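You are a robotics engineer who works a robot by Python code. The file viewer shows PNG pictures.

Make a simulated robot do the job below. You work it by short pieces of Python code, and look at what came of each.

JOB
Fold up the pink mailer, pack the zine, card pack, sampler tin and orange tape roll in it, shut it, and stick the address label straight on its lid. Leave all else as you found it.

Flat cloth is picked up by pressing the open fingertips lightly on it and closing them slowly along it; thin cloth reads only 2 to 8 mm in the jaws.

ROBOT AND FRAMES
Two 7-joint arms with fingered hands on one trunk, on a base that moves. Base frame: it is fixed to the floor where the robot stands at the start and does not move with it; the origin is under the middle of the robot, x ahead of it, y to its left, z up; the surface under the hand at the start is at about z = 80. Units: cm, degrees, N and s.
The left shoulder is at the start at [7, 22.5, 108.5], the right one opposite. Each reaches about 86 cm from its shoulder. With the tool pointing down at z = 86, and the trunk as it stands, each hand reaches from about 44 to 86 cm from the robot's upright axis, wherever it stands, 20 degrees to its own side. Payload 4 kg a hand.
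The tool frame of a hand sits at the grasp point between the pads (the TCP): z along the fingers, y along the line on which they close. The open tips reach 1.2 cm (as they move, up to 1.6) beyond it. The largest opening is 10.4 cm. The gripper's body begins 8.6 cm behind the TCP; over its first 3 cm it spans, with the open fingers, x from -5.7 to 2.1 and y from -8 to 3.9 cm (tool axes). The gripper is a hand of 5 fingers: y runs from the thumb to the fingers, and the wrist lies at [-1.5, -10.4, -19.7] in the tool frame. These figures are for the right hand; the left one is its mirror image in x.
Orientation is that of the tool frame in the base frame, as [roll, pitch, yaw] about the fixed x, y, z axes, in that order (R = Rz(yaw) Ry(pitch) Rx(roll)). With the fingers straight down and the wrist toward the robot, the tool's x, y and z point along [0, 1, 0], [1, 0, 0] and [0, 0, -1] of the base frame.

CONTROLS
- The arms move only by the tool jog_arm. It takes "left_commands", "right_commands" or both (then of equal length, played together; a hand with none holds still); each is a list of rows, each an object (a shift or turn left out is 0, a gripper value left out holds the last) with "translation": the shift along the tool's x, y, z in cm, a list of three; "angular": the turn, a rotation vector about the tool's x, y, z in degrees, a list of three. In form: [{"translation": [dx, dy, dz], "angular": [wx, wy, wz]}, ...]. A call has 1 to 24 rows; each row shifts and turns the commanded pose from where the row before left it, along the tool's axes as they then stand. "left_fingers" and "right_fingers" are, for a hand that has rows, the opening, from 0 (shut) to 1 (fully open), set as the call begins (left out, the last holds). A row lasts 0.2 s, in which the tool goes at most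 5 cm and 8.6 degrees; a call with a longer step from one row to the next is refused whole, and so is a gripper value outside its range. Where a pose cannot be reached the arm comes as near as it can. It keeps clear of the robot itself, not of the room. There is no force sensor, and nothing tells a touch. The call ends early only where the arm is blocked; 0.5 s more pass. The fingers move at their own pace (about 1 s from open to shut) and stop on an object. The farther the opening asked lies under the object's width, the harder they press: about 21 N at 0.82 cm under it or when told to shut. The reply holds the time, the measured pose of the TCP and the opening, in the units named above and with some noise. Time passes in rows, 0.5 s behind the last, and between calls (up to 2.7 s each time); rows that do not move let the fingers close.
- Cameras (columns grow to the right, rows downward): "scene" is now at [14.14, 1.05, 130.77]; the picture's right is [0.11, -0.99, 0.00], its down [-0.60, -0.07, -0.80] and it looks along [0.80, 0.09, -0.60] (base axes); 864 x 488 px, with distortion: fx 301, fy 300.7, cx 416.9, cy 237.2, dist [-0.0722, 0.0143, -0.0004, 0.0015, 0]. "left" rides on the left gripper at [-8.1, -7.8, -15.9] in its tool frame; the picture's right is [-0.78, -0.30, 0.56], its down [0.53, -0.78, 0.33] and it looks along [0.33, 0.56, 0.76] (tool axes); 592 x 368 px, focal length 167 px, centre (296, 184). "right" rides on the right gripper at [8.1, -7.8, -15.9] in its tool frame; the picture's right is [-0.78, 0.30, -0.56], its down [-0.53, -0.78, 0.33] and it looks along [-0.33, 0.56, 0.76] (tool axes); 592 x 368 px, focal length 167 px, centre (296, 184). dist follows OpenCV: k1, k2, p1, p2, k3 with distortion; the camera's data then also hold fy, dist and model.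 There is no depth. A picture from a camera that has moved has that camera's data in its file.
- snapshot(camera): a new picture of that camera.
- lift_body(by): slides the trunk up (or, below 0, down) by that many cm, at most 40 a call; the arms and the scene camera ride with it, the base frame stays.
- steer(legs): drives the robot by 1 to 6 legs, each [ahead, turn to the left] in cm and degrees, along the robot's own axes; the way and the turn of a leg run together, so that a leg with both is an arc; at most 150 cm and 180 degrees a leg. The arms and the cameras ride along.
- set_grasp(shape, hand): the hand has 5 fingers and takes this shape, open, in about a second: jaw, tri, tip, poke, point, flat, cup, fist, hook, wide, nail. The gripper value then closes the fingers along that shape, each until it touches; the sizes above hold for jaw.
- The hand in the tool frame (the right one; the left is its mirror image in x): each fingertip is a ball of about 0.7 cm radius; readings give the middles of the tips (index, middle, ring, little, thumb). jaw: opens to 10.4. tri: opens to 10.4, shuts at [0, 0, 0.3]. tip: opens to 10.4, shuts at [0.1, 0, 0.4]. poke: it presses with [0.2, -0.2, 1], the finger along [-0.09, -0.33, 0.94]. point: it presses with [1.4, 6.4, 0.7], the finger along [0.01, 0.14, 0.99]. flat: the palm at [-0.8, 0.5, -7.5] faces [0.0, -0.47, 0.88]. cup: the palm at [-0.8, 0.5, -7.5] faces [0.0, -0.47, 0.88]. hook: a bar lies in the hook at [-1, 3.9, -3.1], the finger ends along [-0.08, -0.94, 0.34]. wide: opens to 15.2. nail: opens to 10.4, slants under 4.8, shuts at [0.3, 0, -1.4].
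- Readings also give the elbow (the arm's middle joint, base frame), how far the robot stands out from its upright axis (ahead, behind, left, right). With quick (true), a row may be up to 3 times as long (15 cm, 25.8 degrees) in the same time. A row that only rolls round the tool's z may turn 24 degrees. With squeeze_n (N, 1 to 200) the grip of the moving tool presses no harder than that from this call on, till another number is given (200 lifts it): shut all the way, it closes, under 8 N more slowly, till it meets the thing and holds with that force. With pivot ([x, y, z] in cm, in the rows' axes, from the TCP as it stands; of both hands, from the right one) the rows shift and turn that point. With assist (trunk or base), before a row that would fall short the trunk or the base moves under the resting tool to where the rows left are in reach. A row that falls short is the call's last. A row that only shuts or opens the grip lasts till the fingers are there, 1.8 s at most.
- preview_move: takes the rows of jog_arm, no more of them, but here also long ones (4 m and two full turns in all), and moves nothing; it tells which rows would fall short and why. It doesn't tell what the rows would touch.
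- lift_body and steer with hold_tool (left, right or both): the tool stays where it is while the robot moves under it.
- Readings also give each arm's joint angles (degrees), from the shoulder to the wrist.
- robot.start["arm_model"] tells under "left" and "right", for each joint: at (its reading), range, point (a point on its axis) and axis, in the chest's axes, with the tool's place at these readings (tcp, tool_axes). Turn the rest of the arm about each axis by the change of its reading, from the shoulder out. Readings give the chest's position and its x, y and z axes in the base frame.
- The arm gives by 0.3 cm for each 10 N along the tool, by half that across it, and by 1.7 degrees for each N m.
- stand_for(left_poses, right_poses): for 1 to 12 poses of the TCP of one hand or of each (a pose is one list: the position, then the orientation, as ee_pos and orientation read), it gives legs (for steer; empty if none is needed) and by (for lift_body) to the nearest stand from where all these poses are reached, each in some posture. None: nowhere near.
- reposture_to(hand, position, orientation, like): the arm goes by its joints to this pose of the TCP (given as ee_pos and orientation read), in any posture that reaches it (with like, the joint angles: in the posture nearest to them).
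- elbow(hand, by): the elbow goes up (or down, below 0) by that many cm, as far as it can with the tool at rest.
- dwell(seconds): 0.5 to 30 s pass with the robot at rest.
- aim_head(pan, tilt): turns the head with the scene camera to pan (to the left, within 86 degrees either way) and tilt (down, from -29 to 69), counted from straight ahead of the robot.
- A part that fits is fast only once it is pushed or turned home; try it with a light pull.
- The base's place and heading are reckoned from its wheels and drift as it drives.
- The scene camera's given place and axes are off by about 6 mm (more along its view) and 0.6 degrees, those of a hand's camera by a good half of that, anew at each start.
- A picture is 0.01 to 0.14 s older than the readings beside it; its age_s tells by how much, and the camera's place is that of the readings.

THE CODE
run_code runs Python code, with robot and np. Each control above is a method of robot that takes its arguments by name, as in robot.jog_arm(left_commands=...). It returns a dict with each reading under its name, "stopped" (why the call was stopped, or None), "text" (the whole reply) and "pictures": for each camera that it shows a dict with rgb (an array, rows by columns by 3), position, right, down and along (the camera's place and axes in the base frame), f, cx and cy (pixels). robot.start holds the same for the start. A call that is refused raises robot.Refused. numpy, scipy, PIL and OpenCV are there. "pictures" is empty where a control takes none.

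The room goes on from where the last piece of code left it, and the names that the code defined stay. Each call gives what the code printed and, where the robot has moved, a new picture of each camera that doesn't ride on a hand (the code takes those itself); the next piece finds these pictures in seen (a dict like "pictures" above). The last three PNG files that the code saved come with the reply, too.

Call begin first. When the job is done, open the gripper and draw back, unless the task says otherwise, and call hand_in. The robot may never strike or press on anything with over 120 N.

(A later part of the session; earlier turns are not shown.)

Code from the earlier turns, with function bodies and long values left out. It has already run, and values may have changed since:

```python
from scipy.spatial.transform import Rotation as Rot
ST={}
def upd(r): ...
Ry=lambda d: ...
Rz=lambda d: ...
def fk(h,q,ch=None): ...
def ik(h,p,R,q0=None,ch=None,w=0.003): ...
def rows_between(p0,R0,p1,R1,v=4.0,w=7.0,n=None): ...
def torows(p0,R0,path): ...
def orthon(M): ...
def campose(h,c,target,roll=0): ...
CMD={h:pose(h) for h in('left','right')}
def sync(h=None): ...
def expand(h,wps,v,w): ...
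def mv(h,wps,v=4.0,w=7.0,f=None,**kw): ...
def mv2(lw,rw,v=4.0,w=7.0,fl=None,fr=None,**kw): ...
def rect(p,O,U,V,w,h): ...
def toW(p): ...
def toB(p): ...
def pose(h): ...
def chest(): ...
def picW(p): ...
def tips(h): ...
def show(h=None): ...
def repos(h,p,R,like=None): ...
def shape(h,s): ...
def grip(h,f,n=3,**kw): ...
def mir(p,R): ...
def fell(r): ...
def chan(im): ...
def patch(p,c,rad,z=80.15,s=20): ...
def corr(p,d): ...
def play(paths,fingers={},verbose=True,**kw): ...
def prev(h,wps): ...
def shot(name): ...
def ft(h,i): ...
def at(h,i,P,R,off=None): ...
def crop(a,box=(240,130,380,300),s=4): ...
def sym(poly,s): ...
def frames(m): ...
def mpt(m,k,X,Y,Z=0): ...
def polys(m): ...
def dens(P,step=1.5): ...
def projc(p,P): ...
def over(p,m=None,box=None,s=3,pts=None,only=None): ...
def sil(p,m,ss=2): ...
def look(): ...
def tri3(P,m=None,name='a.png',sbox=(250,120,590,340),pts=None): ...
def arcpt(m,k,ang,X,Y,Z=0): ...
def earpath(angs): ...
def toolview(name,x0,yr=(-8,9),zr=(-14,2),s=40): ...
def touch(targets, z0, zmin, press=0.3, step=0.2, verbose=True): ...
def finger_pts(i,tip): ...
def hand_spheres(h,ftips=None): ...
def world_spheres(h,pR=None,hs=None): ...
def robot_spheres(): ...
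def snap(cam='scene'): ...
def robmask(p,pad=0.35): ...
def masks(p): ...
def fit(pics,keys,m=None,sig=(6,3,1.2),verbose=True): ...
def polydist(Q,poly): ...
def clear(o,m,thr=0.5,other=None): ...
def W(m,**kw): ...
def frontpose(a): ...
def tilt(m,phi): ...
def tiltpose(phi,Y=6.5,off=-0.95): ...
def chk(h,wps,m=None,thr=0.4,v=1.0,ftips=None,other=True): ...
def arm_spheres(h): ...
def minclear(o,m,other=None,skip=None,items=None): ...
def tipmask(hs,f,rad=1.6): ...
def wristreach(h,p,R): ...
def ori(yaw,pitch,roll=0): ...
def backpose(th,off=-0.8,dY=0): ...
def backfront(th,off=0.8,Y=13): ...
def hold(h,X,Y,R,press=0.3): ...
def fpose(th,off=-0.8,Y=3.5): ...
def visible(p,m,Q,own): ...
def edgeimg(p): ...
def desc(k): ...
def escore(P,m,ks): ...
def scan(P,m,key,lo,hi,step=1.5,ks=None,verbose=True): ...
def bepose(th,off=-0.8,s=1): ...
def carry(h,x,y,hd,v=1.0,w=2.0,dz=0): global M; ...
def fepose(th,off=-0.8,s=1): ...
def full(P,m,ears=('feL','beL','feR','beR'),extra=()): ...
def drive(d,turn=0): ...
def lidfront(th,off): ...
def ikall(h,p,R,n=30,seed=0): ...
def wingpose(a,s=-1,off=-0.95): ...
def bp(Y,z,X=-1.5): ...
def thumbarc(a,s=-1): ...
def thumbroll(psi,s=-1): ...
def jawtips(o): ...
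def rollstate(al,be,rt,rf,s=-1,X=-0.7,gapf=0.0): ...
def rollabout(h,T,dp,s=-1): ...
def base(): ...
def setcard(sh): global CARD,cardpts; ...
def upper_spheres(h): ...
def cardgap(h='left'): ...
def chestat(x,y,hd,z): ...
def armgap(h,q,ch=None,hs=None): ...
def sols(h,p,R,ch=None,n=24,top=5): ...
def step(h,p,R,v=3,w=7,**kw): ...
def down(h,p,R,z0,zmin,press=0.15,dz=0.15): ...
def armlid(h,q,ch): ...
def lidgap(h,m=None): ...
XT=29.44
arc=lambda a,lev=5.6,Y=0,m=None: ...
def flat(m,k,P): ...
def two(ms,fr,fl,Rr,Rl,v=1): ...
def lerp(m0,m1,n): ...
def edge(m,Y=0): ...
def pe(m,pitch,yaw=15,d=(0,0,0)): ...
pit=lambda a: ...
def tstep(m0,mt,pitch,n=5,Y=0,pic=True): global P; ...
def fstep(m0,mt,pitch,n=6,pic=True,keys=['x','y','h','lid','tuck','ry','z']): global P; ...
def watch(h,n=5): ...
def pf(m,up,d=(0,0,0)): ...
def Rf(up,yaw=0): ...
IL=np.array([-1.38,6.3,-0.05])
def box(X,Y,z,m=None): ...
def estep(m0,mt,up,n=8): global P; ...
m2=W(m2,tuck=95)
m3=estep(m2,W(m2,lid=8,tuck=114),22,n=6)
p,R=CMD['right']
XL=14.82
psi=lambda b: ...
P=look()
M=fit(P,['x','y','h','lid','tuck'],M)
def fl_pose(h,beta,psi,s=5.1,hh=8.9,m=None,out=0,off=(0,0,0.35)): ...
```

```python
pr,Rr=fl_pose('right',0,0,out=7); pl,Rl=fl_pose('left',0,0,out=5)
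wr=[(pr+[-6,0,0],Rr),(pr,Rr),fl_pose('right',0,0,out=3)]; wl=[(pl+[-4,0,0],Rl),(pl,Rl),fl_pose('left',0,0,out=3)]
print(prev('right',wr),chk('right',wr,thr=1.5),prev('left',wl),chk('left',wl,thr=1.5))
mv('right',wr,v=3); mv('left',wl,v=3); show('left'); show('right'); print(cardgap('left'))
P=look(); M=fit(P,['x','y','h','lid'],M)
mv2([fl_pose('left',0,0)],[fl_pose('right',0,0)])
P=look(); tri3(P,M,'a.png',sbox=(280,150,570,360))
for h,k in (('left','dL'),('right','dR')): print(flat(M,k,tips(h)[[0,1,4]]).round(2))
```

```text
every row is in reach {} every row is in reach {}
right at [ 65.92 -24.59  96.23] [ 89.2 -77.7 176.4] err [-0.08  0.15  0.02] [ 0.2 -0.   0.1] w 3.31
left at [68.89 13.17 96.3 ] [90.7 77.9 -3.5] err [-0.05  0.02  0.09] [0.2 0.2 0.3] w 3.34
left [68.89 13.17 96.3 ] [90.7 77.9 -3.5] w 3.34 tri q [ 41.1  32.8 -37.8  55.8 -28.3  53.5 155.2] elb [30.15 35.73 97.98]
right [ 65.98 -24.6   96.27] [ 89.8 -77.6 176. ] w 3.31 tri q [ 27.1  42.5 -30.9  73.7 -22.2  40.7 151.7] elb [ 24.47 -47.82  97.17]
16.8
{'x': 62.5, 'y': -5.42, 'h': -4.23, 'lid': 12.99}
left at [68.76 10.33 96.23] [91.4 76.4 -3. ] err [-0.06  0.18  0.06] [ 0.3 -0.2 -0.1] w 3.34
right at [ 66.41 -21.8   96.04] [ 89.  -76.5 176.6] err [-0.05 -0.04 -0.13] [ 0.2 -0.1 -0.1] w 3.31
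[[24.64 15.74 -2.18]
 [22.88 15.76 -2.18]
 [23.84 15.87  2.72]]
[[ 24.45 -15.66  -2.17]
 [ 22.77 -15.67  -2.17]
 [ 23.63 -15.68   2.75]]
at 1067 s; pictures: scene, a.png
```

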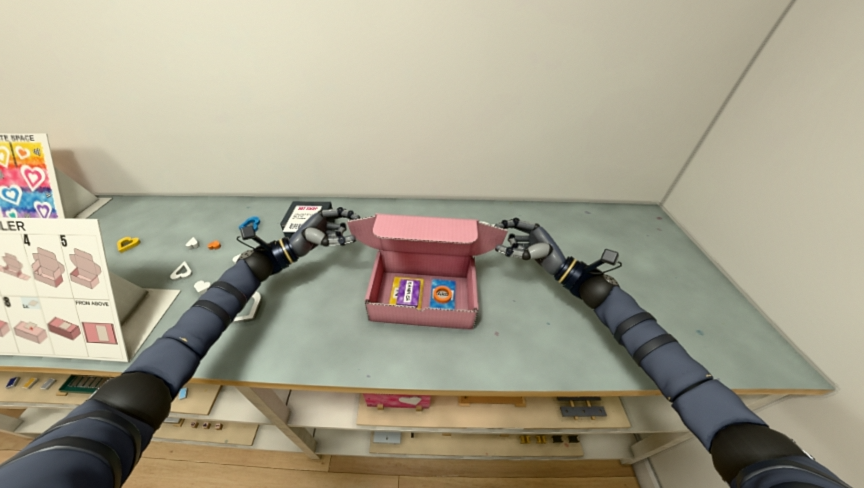

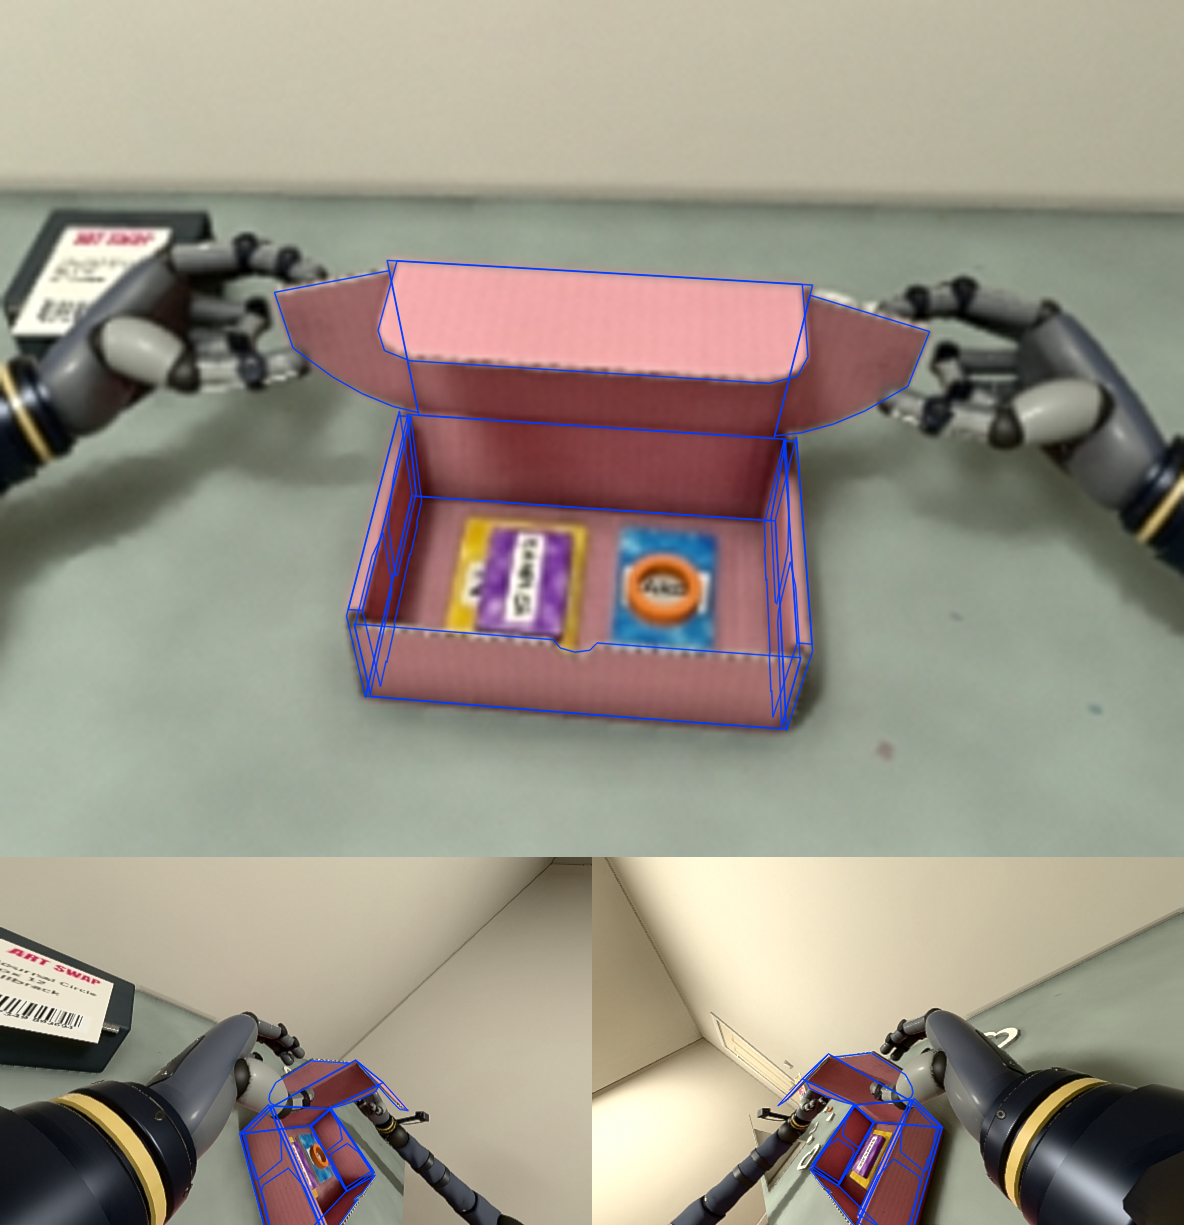

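```python
play({'left':[CMD['left']]*6,'right':[CMD['right']]*6},{'left':0.0,'right':0.0},squeeze_n=8)
for h,k in (('left','dL'),('right','dR')): print(flat(M,k,tips(h)[[0,1,4]]).round(2))
bs=[3,7,12,18,24,30,36,42,48,52]
psi=lambda b: float(np.interp(b,[0,7,45,75,120],[0,12,50,60,60]))
play({h:[fl_pose(h,b,psi(b)) for b in bs] for h in ('left','right')})
P=look(); m1=fit(P,['x','y','h','lid','dL','dR'],W(M,dL=50,dR=50)); tri3(P,m1,'a.png',sbox=(280,150,570,360))
for h,k in (('left','dL'),('right','dR')): print(flat(m1,k,tips(h)[[0,1,4]]).round(2))
```

```text
left at [68.85 10.16 96.13] [91.3 76.5 -3. ] err [ 0.02  0.01 -0.04] [ 0.3 -0.1 -0. ] w 0.07
right at [ 66.42 -21.75  96.04] [ 88.6 -76.5 177.1] err [-0.04  0.01 -0.13] [ 0.3 -0.1 -0. ] w 0.0
[[24.49 15.74 -0.41]
 [22.68 15.6  -0.47]
 [23.73 15.7   0.89]]
[[ 24.53 -15.6   -0.36]
 [ 22.72 -15.52  -0.55]
 [ 23.59 -15.73   0.89]]
left at [64.47  8.71 95.42] [-141.4   87.1  176.9] err [-0.07  0.46  0.15] [-0.1 -0.2  0.2] w 0.08
right at [ 62.37 -19.47  95.28] [-142.4  -86.9   -4.6] err [-0.13 -0.23  0.01] [-0.  -0.  -0.4] w 0.0
{'x': 61.59, 'y': -5.34, 'h': -5.57, 'lid': 11.15, 'dL': 51.15, 'dR': 51.0}
[[24.52 15.67 -1.08]
 [22.49 15.87 -0.93]
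 [23.72 15.85  0.45]]
[[ 24.04 -14.9   -1.17]
 [ 22.31 -15.19  -1.16]
 [ 23.46 -15.1    0.16]]
at 1073 s; pictures: scene, a.png
```

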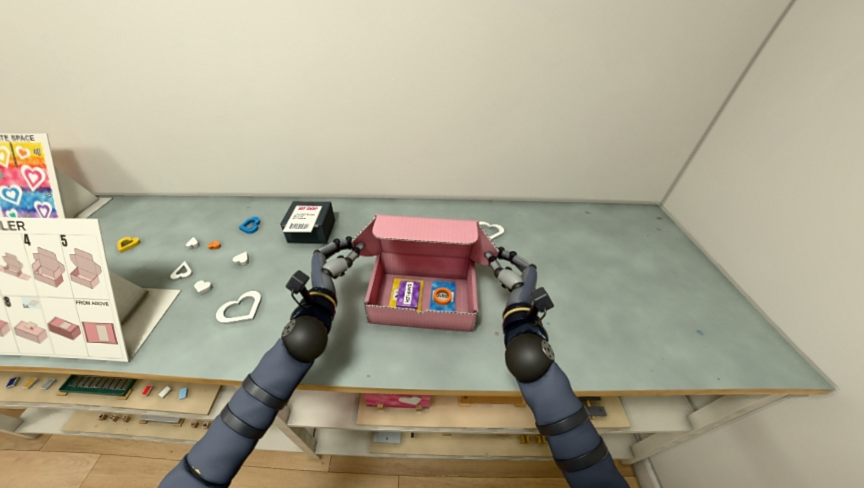

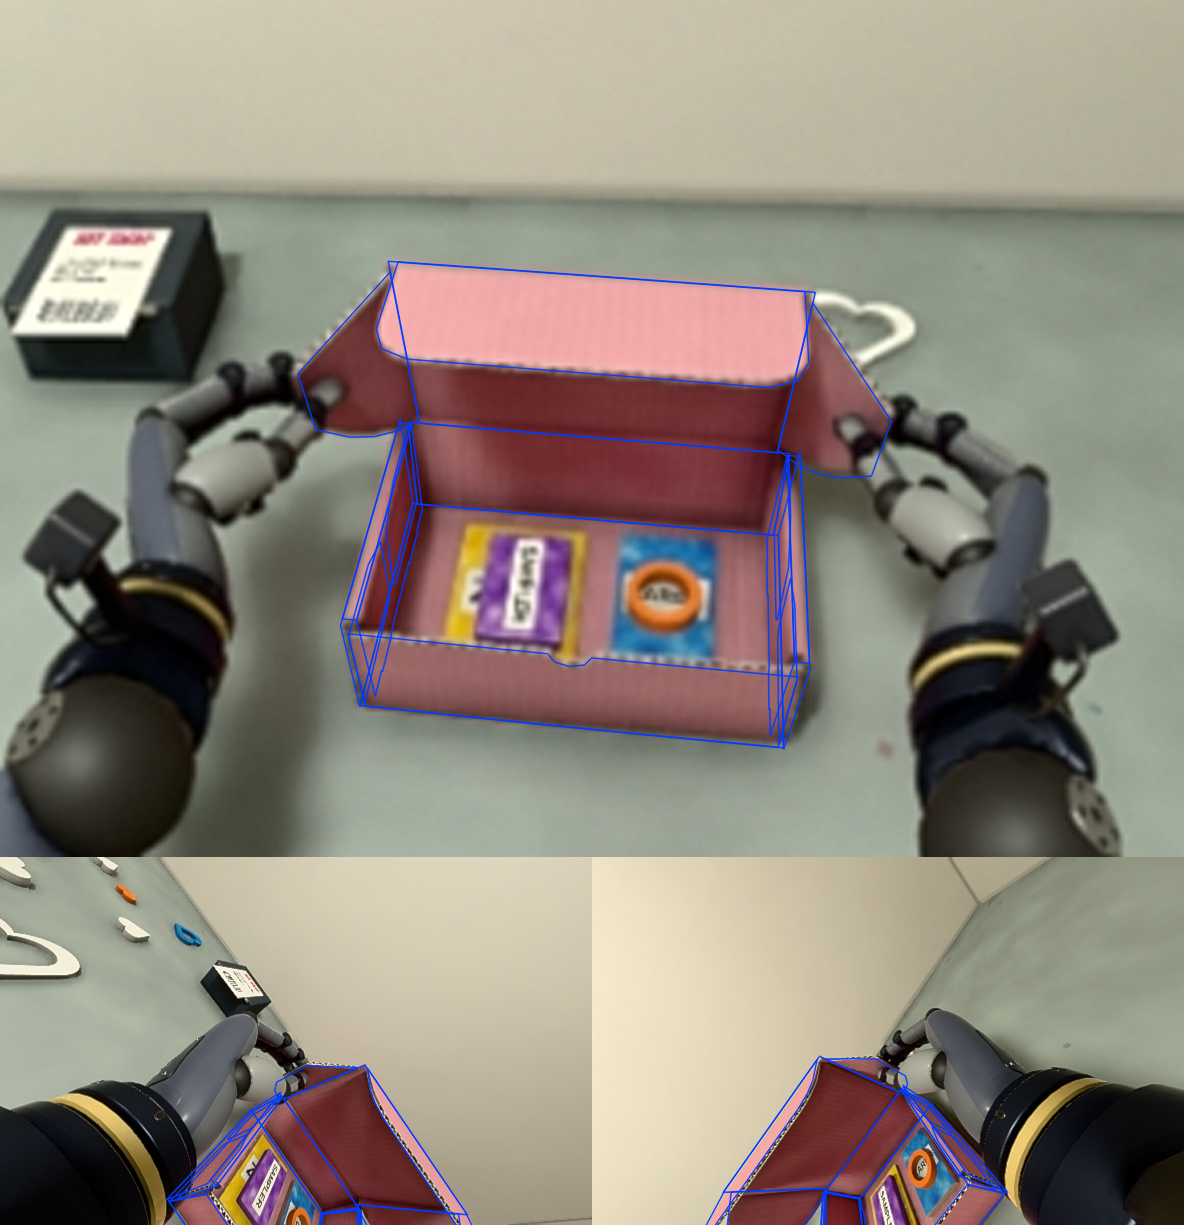

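```python
M=W(m1,dL=47,dR=47); RM=Rz(M['h'])
def fgo(m0,mt,psi1,n,f=None):
    paths={}
    for h,k,sg in (('left','dL',1),('right','dR',-1)):
        p,R=CMD[h]; o=np.array([0,0,0.35]); c=flat(m0,k,p+R@o); R1=fl_pose(h,0,psi1,m=mt)[1]; rv_=Rot.from_matrix(R1@R.T).as_rotvec(); w=[]
        for i,m in enumerate(lerp(m0,mt,n)):
            Ri=Rot.from_rotvec(rv_*(i+1)/n).as_matrix()@R; w.append((mpt(m,k,*c)-Ri@o,Ri))
        paths[h]=w; print(h,c.round(2))
    return play(paths,f or {})
def fshow(m):
    global P
    P=look(); m=fit(P,['x','y','h','lid','dL','dR'],m); tri3(P,m,'a.png',sbox=(280,150,570,360))
    for h,k in (('left','dL'),('right','dR')): print(flat(m,k,tips(h)[[0,1,4]]).round(2).tolist(),toW(ST[h+'_elbow']))
    return m
mt=W(M,dL=86,dR=86); fgo(M,mt,61,8); m2=fshow(mt)
```

```text
left [23.46 15.42  0.36]
right [ 23.33 -14.91  -0.01]
left at [63.01  5.7  95.19] [-153.4   84.3  172.8] err [-0.15  0.44  0.12] [0.2 0.1 0.8] w 0.08
right at [ 61.4  -16.68  95.  ] [-147.6  -84.3   -9.1] err [-0.2  -0.25 -0.05] [ 0.3  0.1 -0.1] w 0.0
{'x': 61.5, 'y': -5.38, 'h': -6.22, 'lid': 10.54, 'dL': 91.17, 'dR': 90.26}
[[24.46, 15.18, -1.15], [22.48, 15.56, -1.14], [23.79, 16.17, 0.1]] [15.96 23.52 86.16]
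[[24.06, -14.39, -1.02], [22.27, -14.86, -1.16], [23.5, -15.39, 0.12]] [ 14.01 -30.02  85.49]
at 1075 s; pictures: scene, a.png
```

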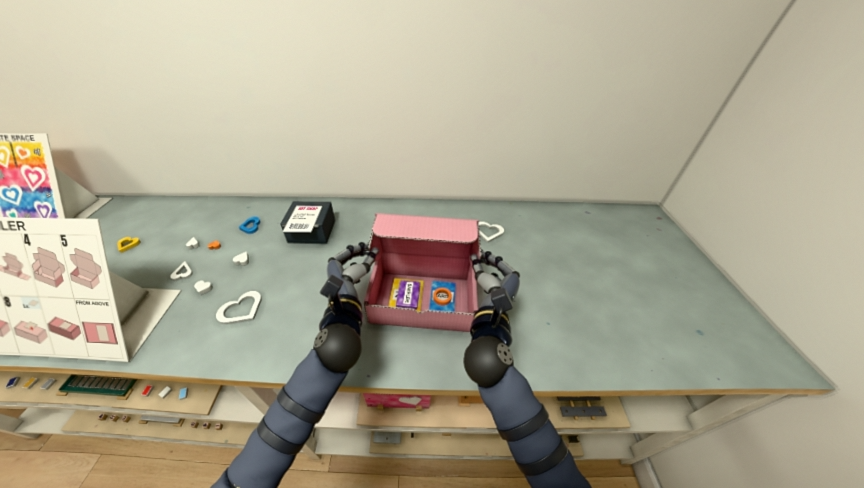

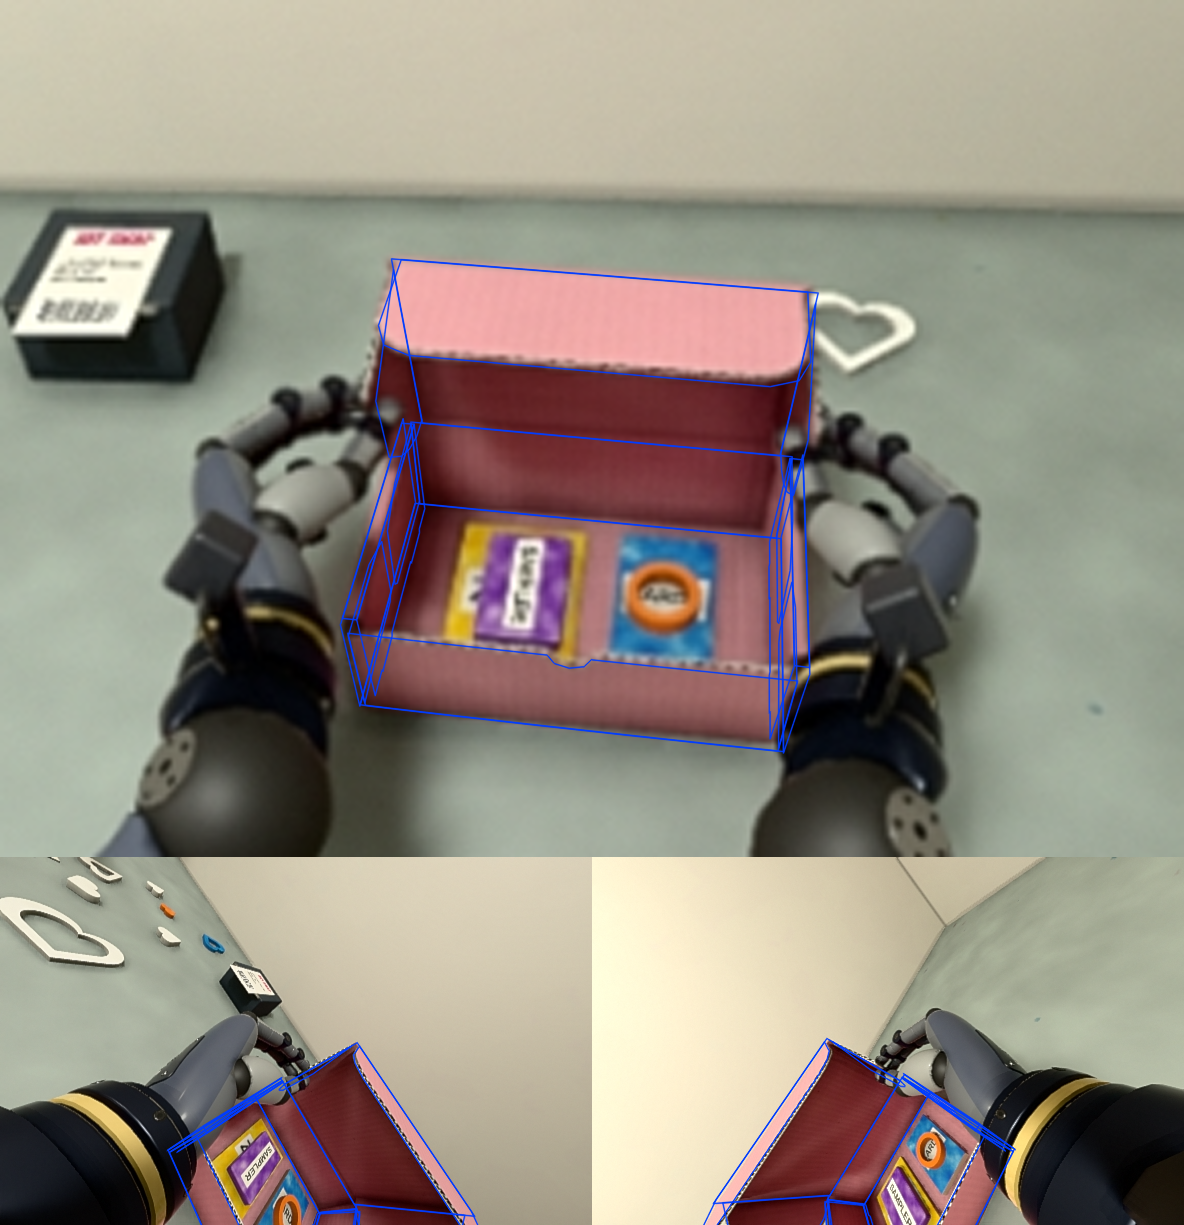

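```python
M=W(m2,h=-5.3,dL=84,dR=84,x=61.7); RM=Rz(M['h'])
paths={h:[(CMD[h][0]-CMD[h][1][:,1]*d,CMD[h][1]) for d in (0.3,0.6,0.8,0.8)] for h in ('left','right')}
play(paths,{'left':0.17,'right':0.17})
def fgo2(m0,mt,n,dpsi=0):
    paths={}
    for h,k,sg in (('left','dL',1),('right','dR',-1)):
        p,R=CMD[h]; o=(ft(h,0)+ft(h,1))/2; c=flat(m0,k,p+R@o); w=[]
        for i,m in enumerate(lerp(m0,mt,n)):
            Ri=Rz(sg*dpsi*(i+1)/n)@R; w.append((mpt(m,k,*c)-Ri@o,Ri))
        paths[h]=w; print(h,c.round(2))
    print(clear(world_spheres('left',paths['left'][-1]),mt,1.0,world_spheres('right',paths['right'][-1])))
    return play(paths)
mt=W(M,dL=114,dR=114); fgo2(M,mt,6,3); m3=fshow(mt)
```

```text
left at [62.72  4.75 95.04] [-152.1   84.4  173.7] err [ 0.01  0.15 -0.06] [0.1 0.  0.4] w 2.04
right at [ 61.13 -15.61  95.07] [-153.   -84.3   -3.5] err [-0.16  0.08 -0.02] [-0.2  0.2  0.1] w 2.33
left [23.28 15.15 -0.38]
right [ 23.07 -14.67  -0.89]
{'dL:idx': -0.5, 'dL:mid': -0.4}
left at [62.67  2.54 95.08] [-152.7   84.2  176. ] err [-0.07  0.39 -0.06] [0.2 0.2 0.3] w 1.81
right at [ 61.42 -13.37  95.05] [-152.8  -84.1   -6.8] err [-0.04  0.08 -0.01] [-0.1  0.4 -0. ] w 1.89
{'x': 61.54, 'y': -5.45, 'h': -4.32, 'lid': 8.98, 'dL': 118.22, 'dR': 115.44}
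[[23.87, 14.8, -0.96], [22.18, 15.42, -0.97], [23.5, 17.81, 0.76]] [15.65 19.13 85.83]
[[23.96, -14.98, -0.66], [22.26, -15.67, -0.84], [23.45, -17.86, 1.3]] [ 14.24 -25.98  85.54]
at 1078 s; pictures: scene, a.png
```

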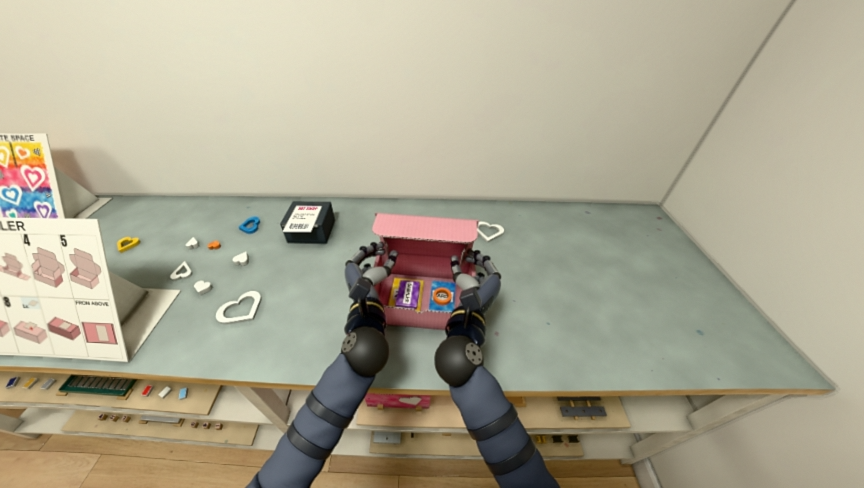

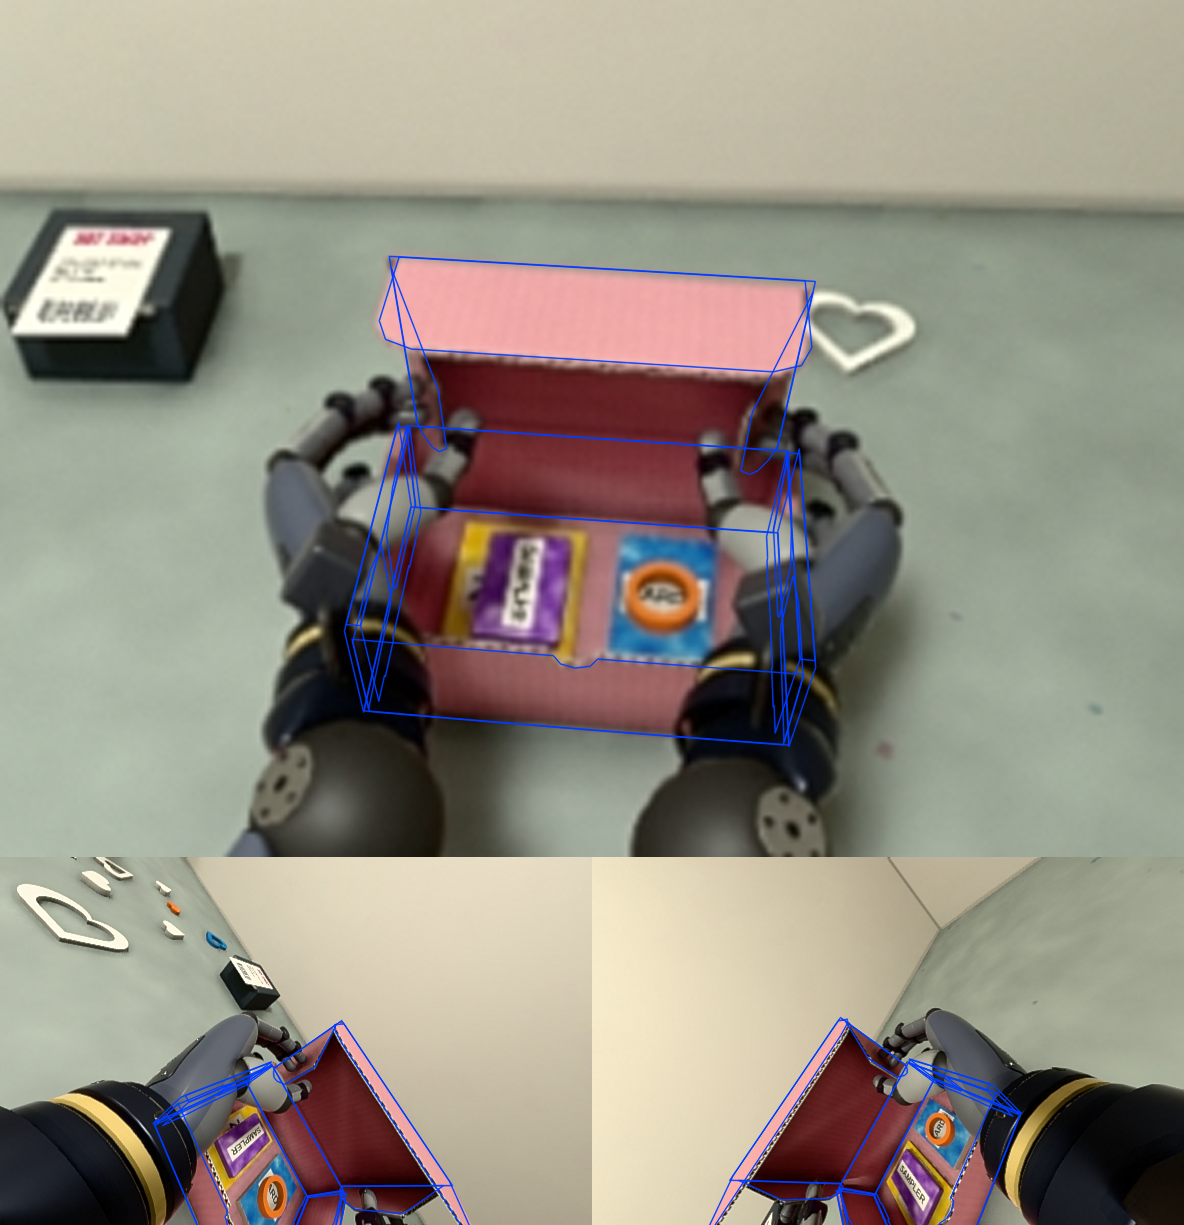

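```python
M=W(m3,dL=115,dR=115,h=-4.8); RM=Rz(M['h'])
mt=W(M,dL=123,dR=123); fgo2(M,mt,3,0)
upd(robot.dwell(seconds=2.0))
fgo2(mt,W(M,dL=92,dR=92),6,0)
paths={h:expand(h,[(CMD[h][0]+RM@[-1.5,sg*0.8,0],None),(CMD[h][0]+RM@[-5,sg*1.0,0],None),(CMD[h][0]+RM@[-8,sg*8,2],None)],1.2,5) for h,sg in (('left',1),('right',-1))}
play(paths)
P=look(); M=fit(P,['x','y','h','lid','dL','dR','tuck'],W(M,dL=92,dR=92)); RM=Rz(M['h']); tri3(P,M,'a.png',sbox=(300,170,560,360))
```

```text
left [23.08 15.29 -0.35]
right [ 23.11 -15.19  -0.72]
{'dL:idx': -0.5, 'dL:mid': -0.4, 'dL:thumb': 0.7}
left at [62.88  1.7  95.26] [-152.7   84.2  176. ] err [-0.08  0.18  0.08] [0.2 0.2 0.3] w 1.84
right at [ 61.55 -12.93  95.07] [-152.8  -84.2   -6.8] err [-0.19 -0.07 -0.03] [-0.1  0.3 -0. ] w 1.93
left [23.12 15.26 -0.39]
right [ 23.03 -15.13  -0.72]
{'dL:idx': -0.4, 'dL:mid': -0.4}
left at [62.72  4.06 95.19] [-152.3   84.3  176.3] err [0.11 0.04 0.1 ] [0.1 0.1 0.2] w 1.84
right at [ 61.1  -15.22  94.94] [-153.2  -84.    -6.3] err [-0.06  0.05 -0.1 ] [-0.2  0.5  0.1] w 1.92
left at [55.3  12.75 97.25] [-152.3   84.3  176.3] err [-0.01  0.09  0.16] [0.1 0.1 0.2] w 1.84
right at [ 52.42 -22.49  97.08] [-153.2  -84.    -6.3] err [-0.1   0.08  0.04] [-0.2  0.5  0.1] w 1.92
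{'x': 61.92, 'y': -5.33, 'h': -6.43, 'lid': 7.7, 'dL': 91.71, 'dR': 89.35, 'tuck': 80.79}
at 1086 s; pictures: scene, a.png
```

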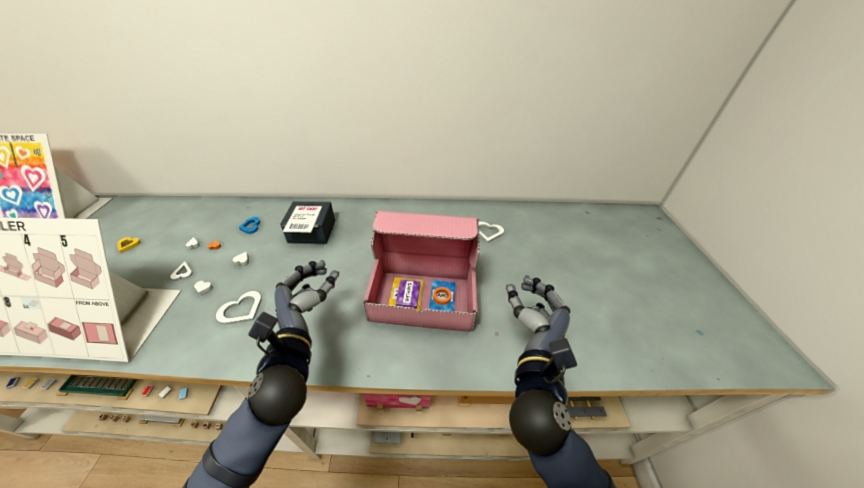

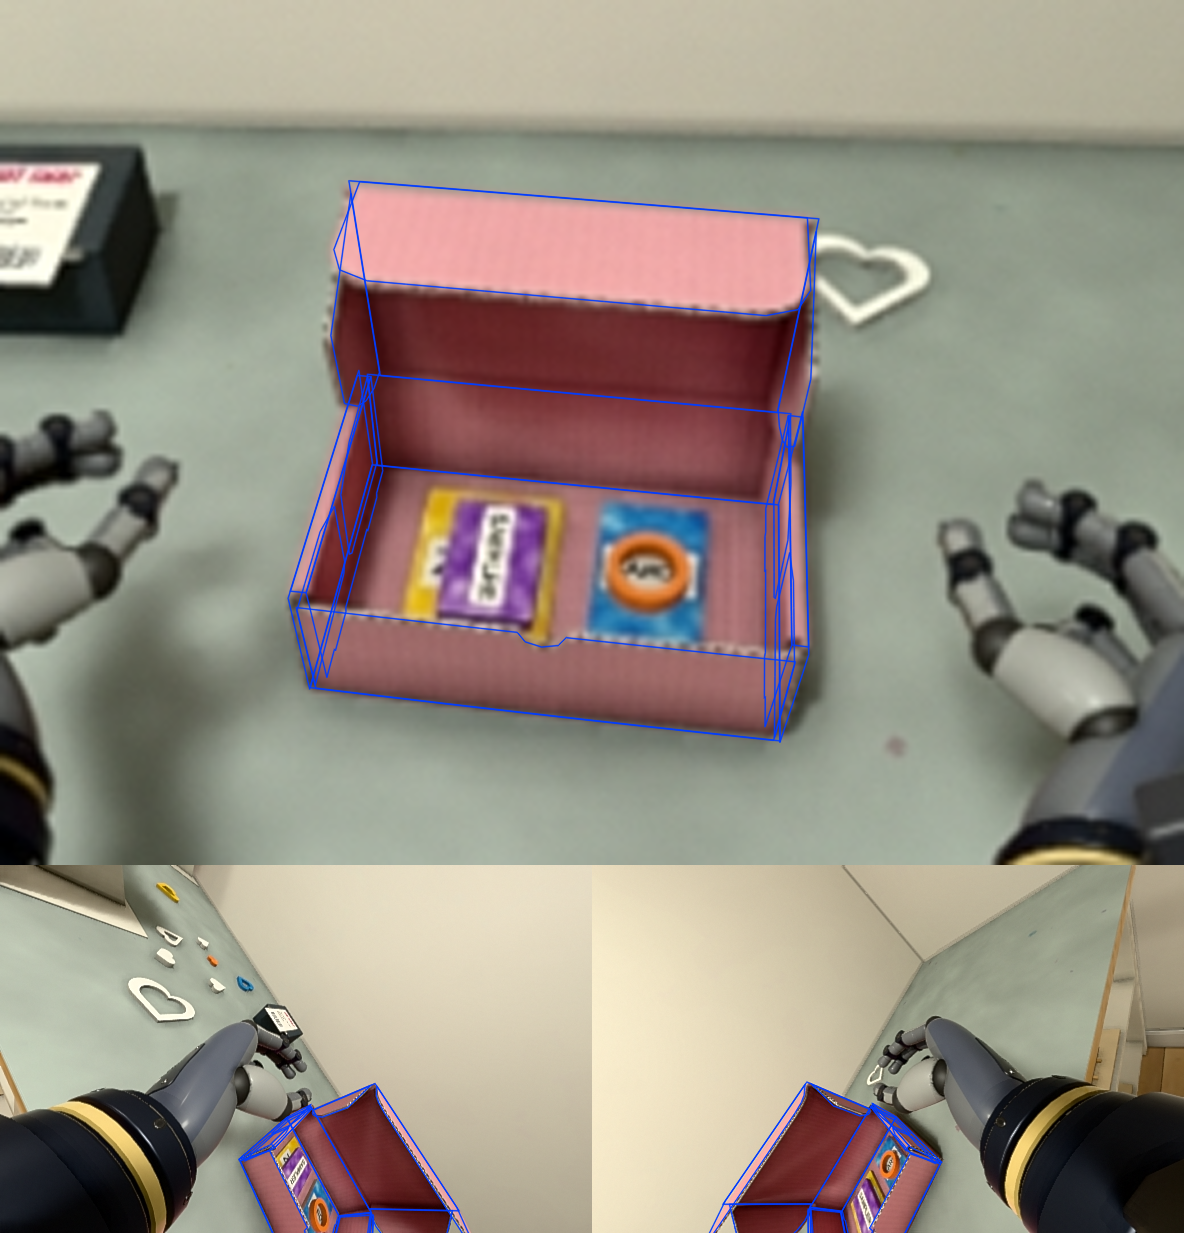

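```python
M=W(M,h=-6.0,dL=89,dR=88); RM=Rz(M['h'])
play({'left':[CMD['left']]*3,'right':[CMD['right']]*3},{'left':0.26,'right':0.26},verbose=False)
def fin_pose(h,beta,psi_=59,Z=-0.55,d=(0,0,0),s=4.9):
    k,sg=('dL',1) if h=='left' else ('dR',-1); R=fl_pose(h,0,psi_)[1]; o=(ft(h,0)+ft(h,1))/2
    return (mpt(W(M,**{k:beta}),k,XL+8.6,sg*(10.55+s),Z)+RM@np.array([d[0],sg*d[1],d[2]])-R@o,R)
w={h:[fin_pose(h,89,d=(-5,1,0)),fin_pose(h,89,d=(-1,0.7,0)),fin_pose(h,89,d=(0,0.4,0))] for h in ('left','right')}
for h in w: print(h,prev(h,w[h]+[fin_pose(h,b) for b in (95,110,128)]),chk(h,w[h],thr=0.8))
mt=W(M,dL=128,dR=128); print(clear(world_spheres('left',fin_pose('left',128)),mt,1.5,world_spheres('right',fin_pose('right',128))))
play({h:expand(h,w[h],1.5,5) for h in w})
play({h:[fin_pose(h,b) for b in (92,98,104,110,116,122,126,128)] for h in w})
m3=fshow(mt)
upd(robot.dwell(seconds=3.0))
play({h:[fin_pose(h,b) for b in (122,114,106,98,92)]+expand(h,[fin_pose(h,92,d=(-1.5,0.8,0)),fin_pose(h,92,d=(-5,1,0))],9,9)[-2:] for h in w})
play({h:expand(h,[fin_pose(h,92,d=(-9,7,2))],1.5,5) for h in w})
P=look(); M=fit(P,['x','y','h','lid','dL','dR','tuck'],W(M,dL=96,dR=96)); RM=Rz(M['h']); tri3(P,M,'b.png',sbox=(300,170,560,360))
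```

```text
left every row is in reach {'dL:idx': 0.2, 'dL:mid': 0.2}
right every row is in reach {'dR:idx': 0.1, 'dR:mid': 0.0}
{'dL:idx': -0.3, 'dL:mid': -0.1}
left at [62.88  4.72 95.56] [-150.1   84.7  172.9] err [0.01 0.12 0.12] [ 0.1 -0.  -0. ] w 2.75
right at [ 60.72 -15.31  95.39] [-149.   -84.3   -6. ] err [-0.02  0.02 -0.13] [0.  0.4 0. ] w 2.85
left at [63.09  1.13 95.63] [-149.7   84.6  173.4] err [-0.08  0.21  0.1 ] [0.1 0.1 0.1] w 2.82
right at [ 61.63 -11.73  95.5 ] [-149.2  -84.2   -6.1] err [-0.17  0.07 -0.11] [ 0.   0.5 -0.3] w 2.78
{'x': 62.51, 'y': -5.28, 'h': -6.15, 'lid': 3.54, 'dL': 125.1, 'dR': 124.11}
[[24.08, 16.44, -0.99], [22.45, 16.54, -1.19], [23.53, 20.43, 0.6]] [16.58 21.18 86.09]
[[23.84, -16.44, -0.95], [22.15, -16.73, -1.1], [23.37, -20.46, 0.66]] [ 15.33 -27.48  85.62]
left at [57.78  5.51 95.58] [-150.5   84.6  172.5] err [-0.07  0.06  0.16] [ 0.1  0.  -0. ] w 2.77
right at [ 55.71 -14.94  95.39] [-148.9  -84.3   -6.1] err [-0.05  0.22 -0.11] [ 0.   0.4 -0. ] w 2.79
left at [54.6  12.03 97.46] [-150.5   84.6  172.5] err [0.04 0.12 0.05] [ 0.1  0.  -0. ] w 2.77
right at [ 51.12 -20.68  97.4 ] [-149.5  -84.2   -5.6] err [-0.03  0.03 -0.1 ] [-0.   0.5 -0.1] w 2.79
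{'x': 62.77, 'y': -5.27, 'h': -6.55, 'lid': 7.38, 'dL': 94.29, 'dR': 95.57, 'tuck': 79.04}
at 1099 s; pictures: scene, a.png, b.png
```

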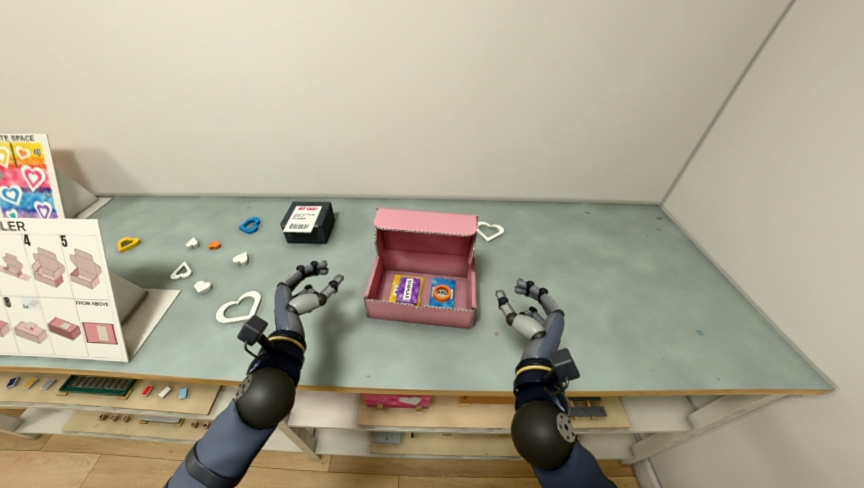

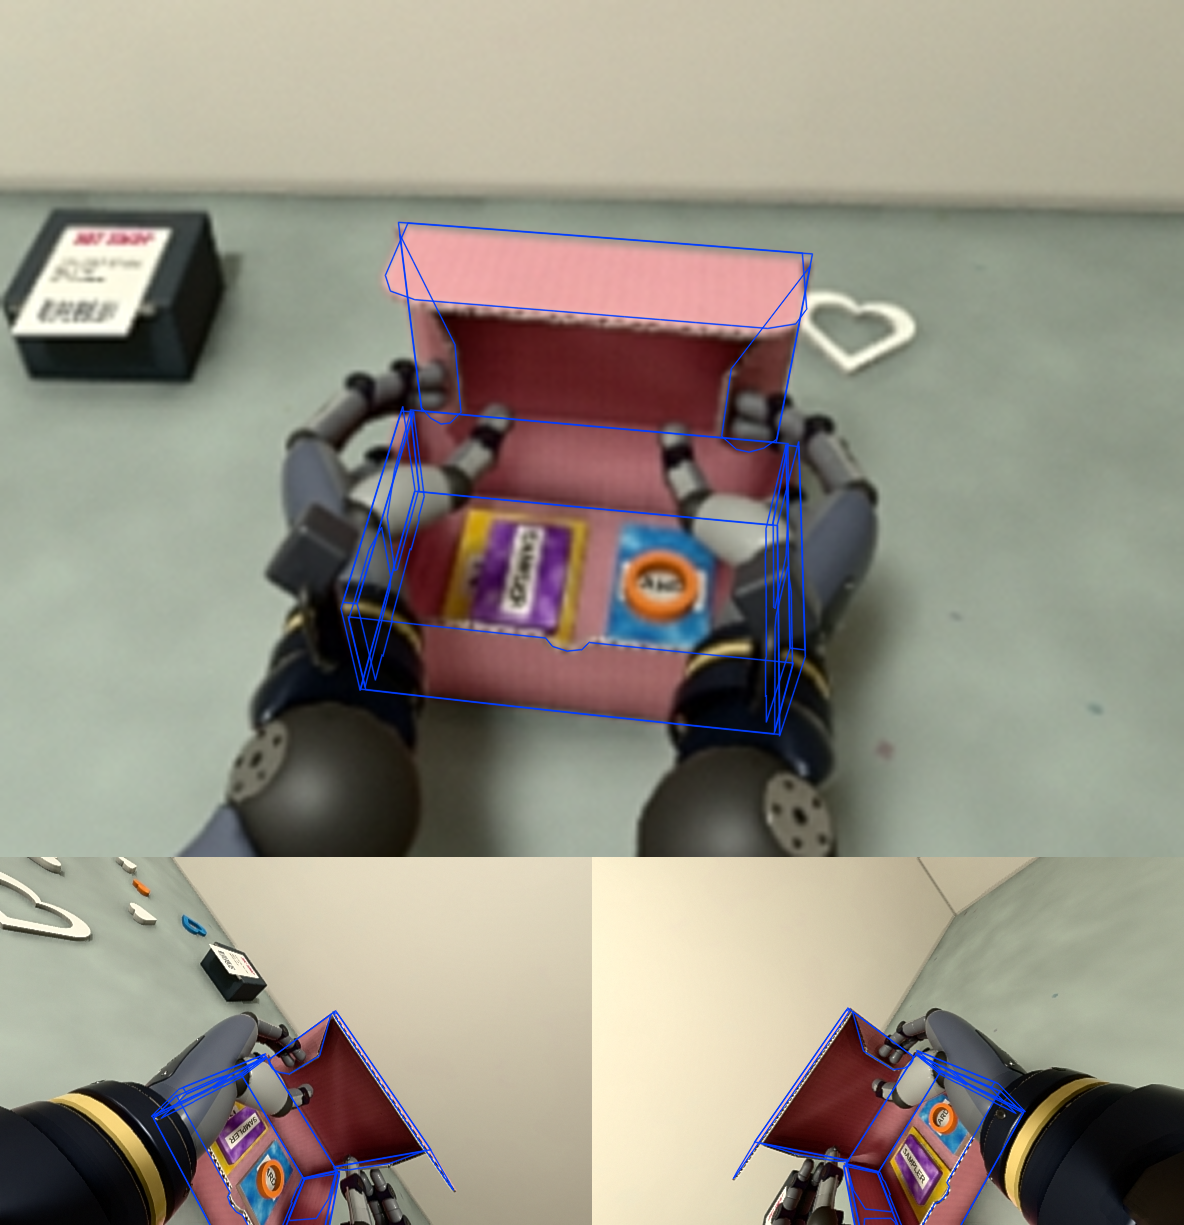

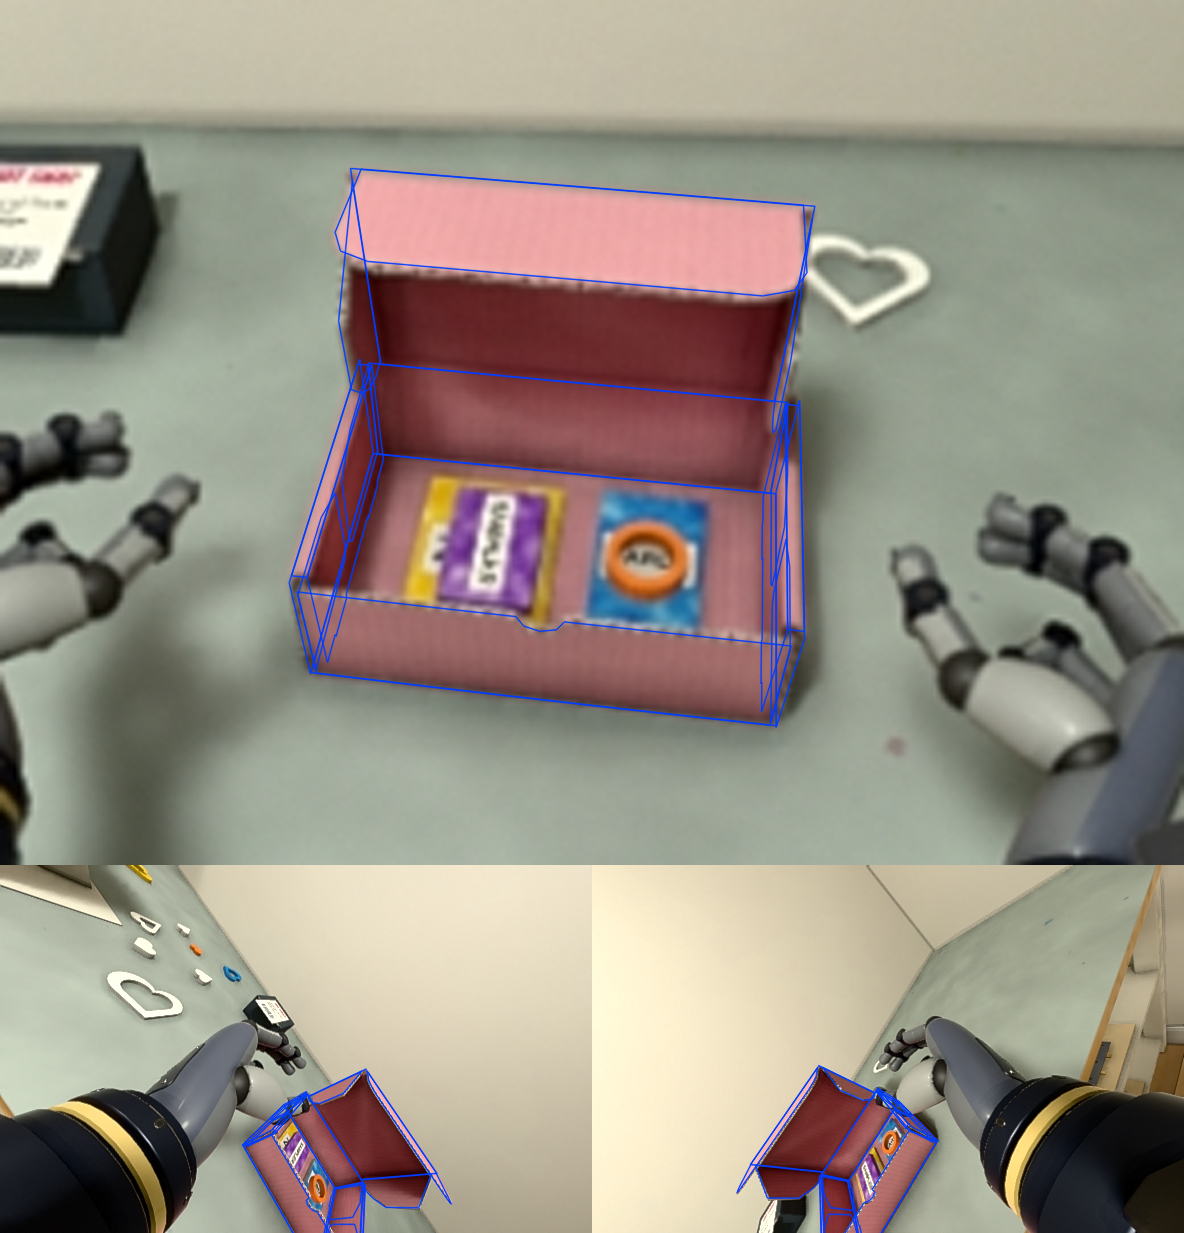

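```python
M=W(M,tuck=80)
Rh=ori(-60,28)
wl=[at('left',0,box(-8,24,98),ori(-45,45),IL)]; print(prev('left',wl),chk('left',wl,thr=2))
wr=[(box(-8,-16,106),ori(20,30)),(box(-2,-2,110),ori(10,10))]; print(prev('right',wr),chk('right',wr,thr=2))
mv('left',wl,v=3,w=8); mv('right',wr,v=3,w=8); show('left'); show('right'); print(cardgap('left'))
shape('left','point'); sync('left'); grip('right',0.95,4,squeeze_n=200); print(ST['right_fingertips'])
def fo(): return (ft('right',0)+ft('right',1))/2
def lidpose(th,pitch,hc=3.0,Y=2.0,Z=-0.55,off=None,m=None):
    return at('right',0,mpt(W(m or M,lid=th),'lid',XT-hc,Y,Z),ori(0,pitch),fo() if off is None else off)
hl=at('left',0,box(-4.5,11.5,88.4),Rh,IL); ol=world_spheres('left',hl)
for th,pt_ in [(7,0),(20,5),(35,12),(55,25)]:
    mm=W(M,lid=th); print(th,clear(world_spheres('right',lidpose(th,pt_)),mm,1.5,ol),clear(ol,mm,1.5))
print(prev('right',[lidpose(7,0,hc=-3,Z=-1.5),lidpose(7,0,Z=-1.3),lidpose(30,10),lidpose(55,25),lidpose(68,42),lidpose(90,25)]))
```

```text
every row is in reach {}
right hand would fall short: row 1 (row 1: joint 4 at its end (1 is at the shoulder); short by 4.9 cm and 56.0 degrees; another posture of the arm reaches the last pose; with assist the robot looks for a place from which the rows are in reach) {}
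left at [55.98 23.94 93.61] [135.    0.   38.5] err [0.09 0.14 0.1 ] [-0.   0.   0.1] w 2.77
NOTE: ['right hand out of reach, approached as far as the arm can: row 6 (row 6: joint 4 at its end (1 is at the shoulder); short by 0.3 cm and 3.0 degrees)']
STOPPED: None
right at [ 51.99 -20.45 100.94] [139.4 -50.3  82.7] err [ -8.56 -13.42  -9.06] [ 48.3 -30.4 -23.3] w 2.79
left [55.97 23.92 93.61] [135.    0.   38.5] w 2.77 tri q [  2.6  50.3  -1.4  99.3 -57.5  46.7 108.1] elb [13.05 43.87 97.57]
right [ 51.99 -20.45 100.94] [139.4 -50.3  82.7] w 2.79 tri q [  1.7  44.3 -29.3 143.7 -24.4 -62.1 109.7] elb [ 13.6  -48.78  94.01]
13.8
right at [ 52.01 -20.46 100.91] [139.2 -50.3  82.9] err [ 0.02 -0.01 -0.03] [-0.  -0.1  0. ] w 9.51
[[0.96, 5.57, 0.45], [-0.91, 5.62, 0.45], [-2.55, -0.68, -5.5], [-3.61, -0.77, -6.2], [0.0, -5.71, 0.22]]
7 {'lid:idx': -0.3, 'lid:mid': -0.2, 'tuck:idx': 0.1, 'tuck:mid': 0.3, 'tuck:ring': 0.2, 'tuck:lit': 1.4, 'tuck:thumb': 1.5} {'feL:idx': 0.3, 'oL:idx': 0.1, 'sL:idx': 0.0, 'iL:idx': 0.2}
20 {'lid:idx': -0.3, 'lid:mid': -0.2, 'lid:ring': 1.4, 'tuck:idx': 0.5, 'tuck:mid': 0.7, 'tuck:ring': 0.6} {'feL:idx': 0.3, 'oL:idx': 0.1, 'sL:idx': 0.0, 'iL:idx': 0.2}
35 {'lid:idx': -0.3, 'lid:mid': -0.2, 'lid:ring': 1.3, 'tuck:idx': 0.9, 'tuck:mid': 1.1, 'tuck:ring': 1.0} {'feL:idx': 0.3, 'oL:idx': 0.1, 'sL:idx': 0.0, 'iL:idx': 0.2}
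55 {'lid:idx': -0.3, 'lid:mid': -0.2, 'lid:ring': 1.3, 'tuck:idx': 1.3, 'tuck:mid': 1.5, 'tuck:ring': 1.2} {'feL:idx': 0.3, 'oL:idx': 0.1, 'sL:idx': 0.0, 'iL:idx': 0.2, 'dL:idx': 0.6}
every row is in reach
at 1108 s; pictures: scene
```

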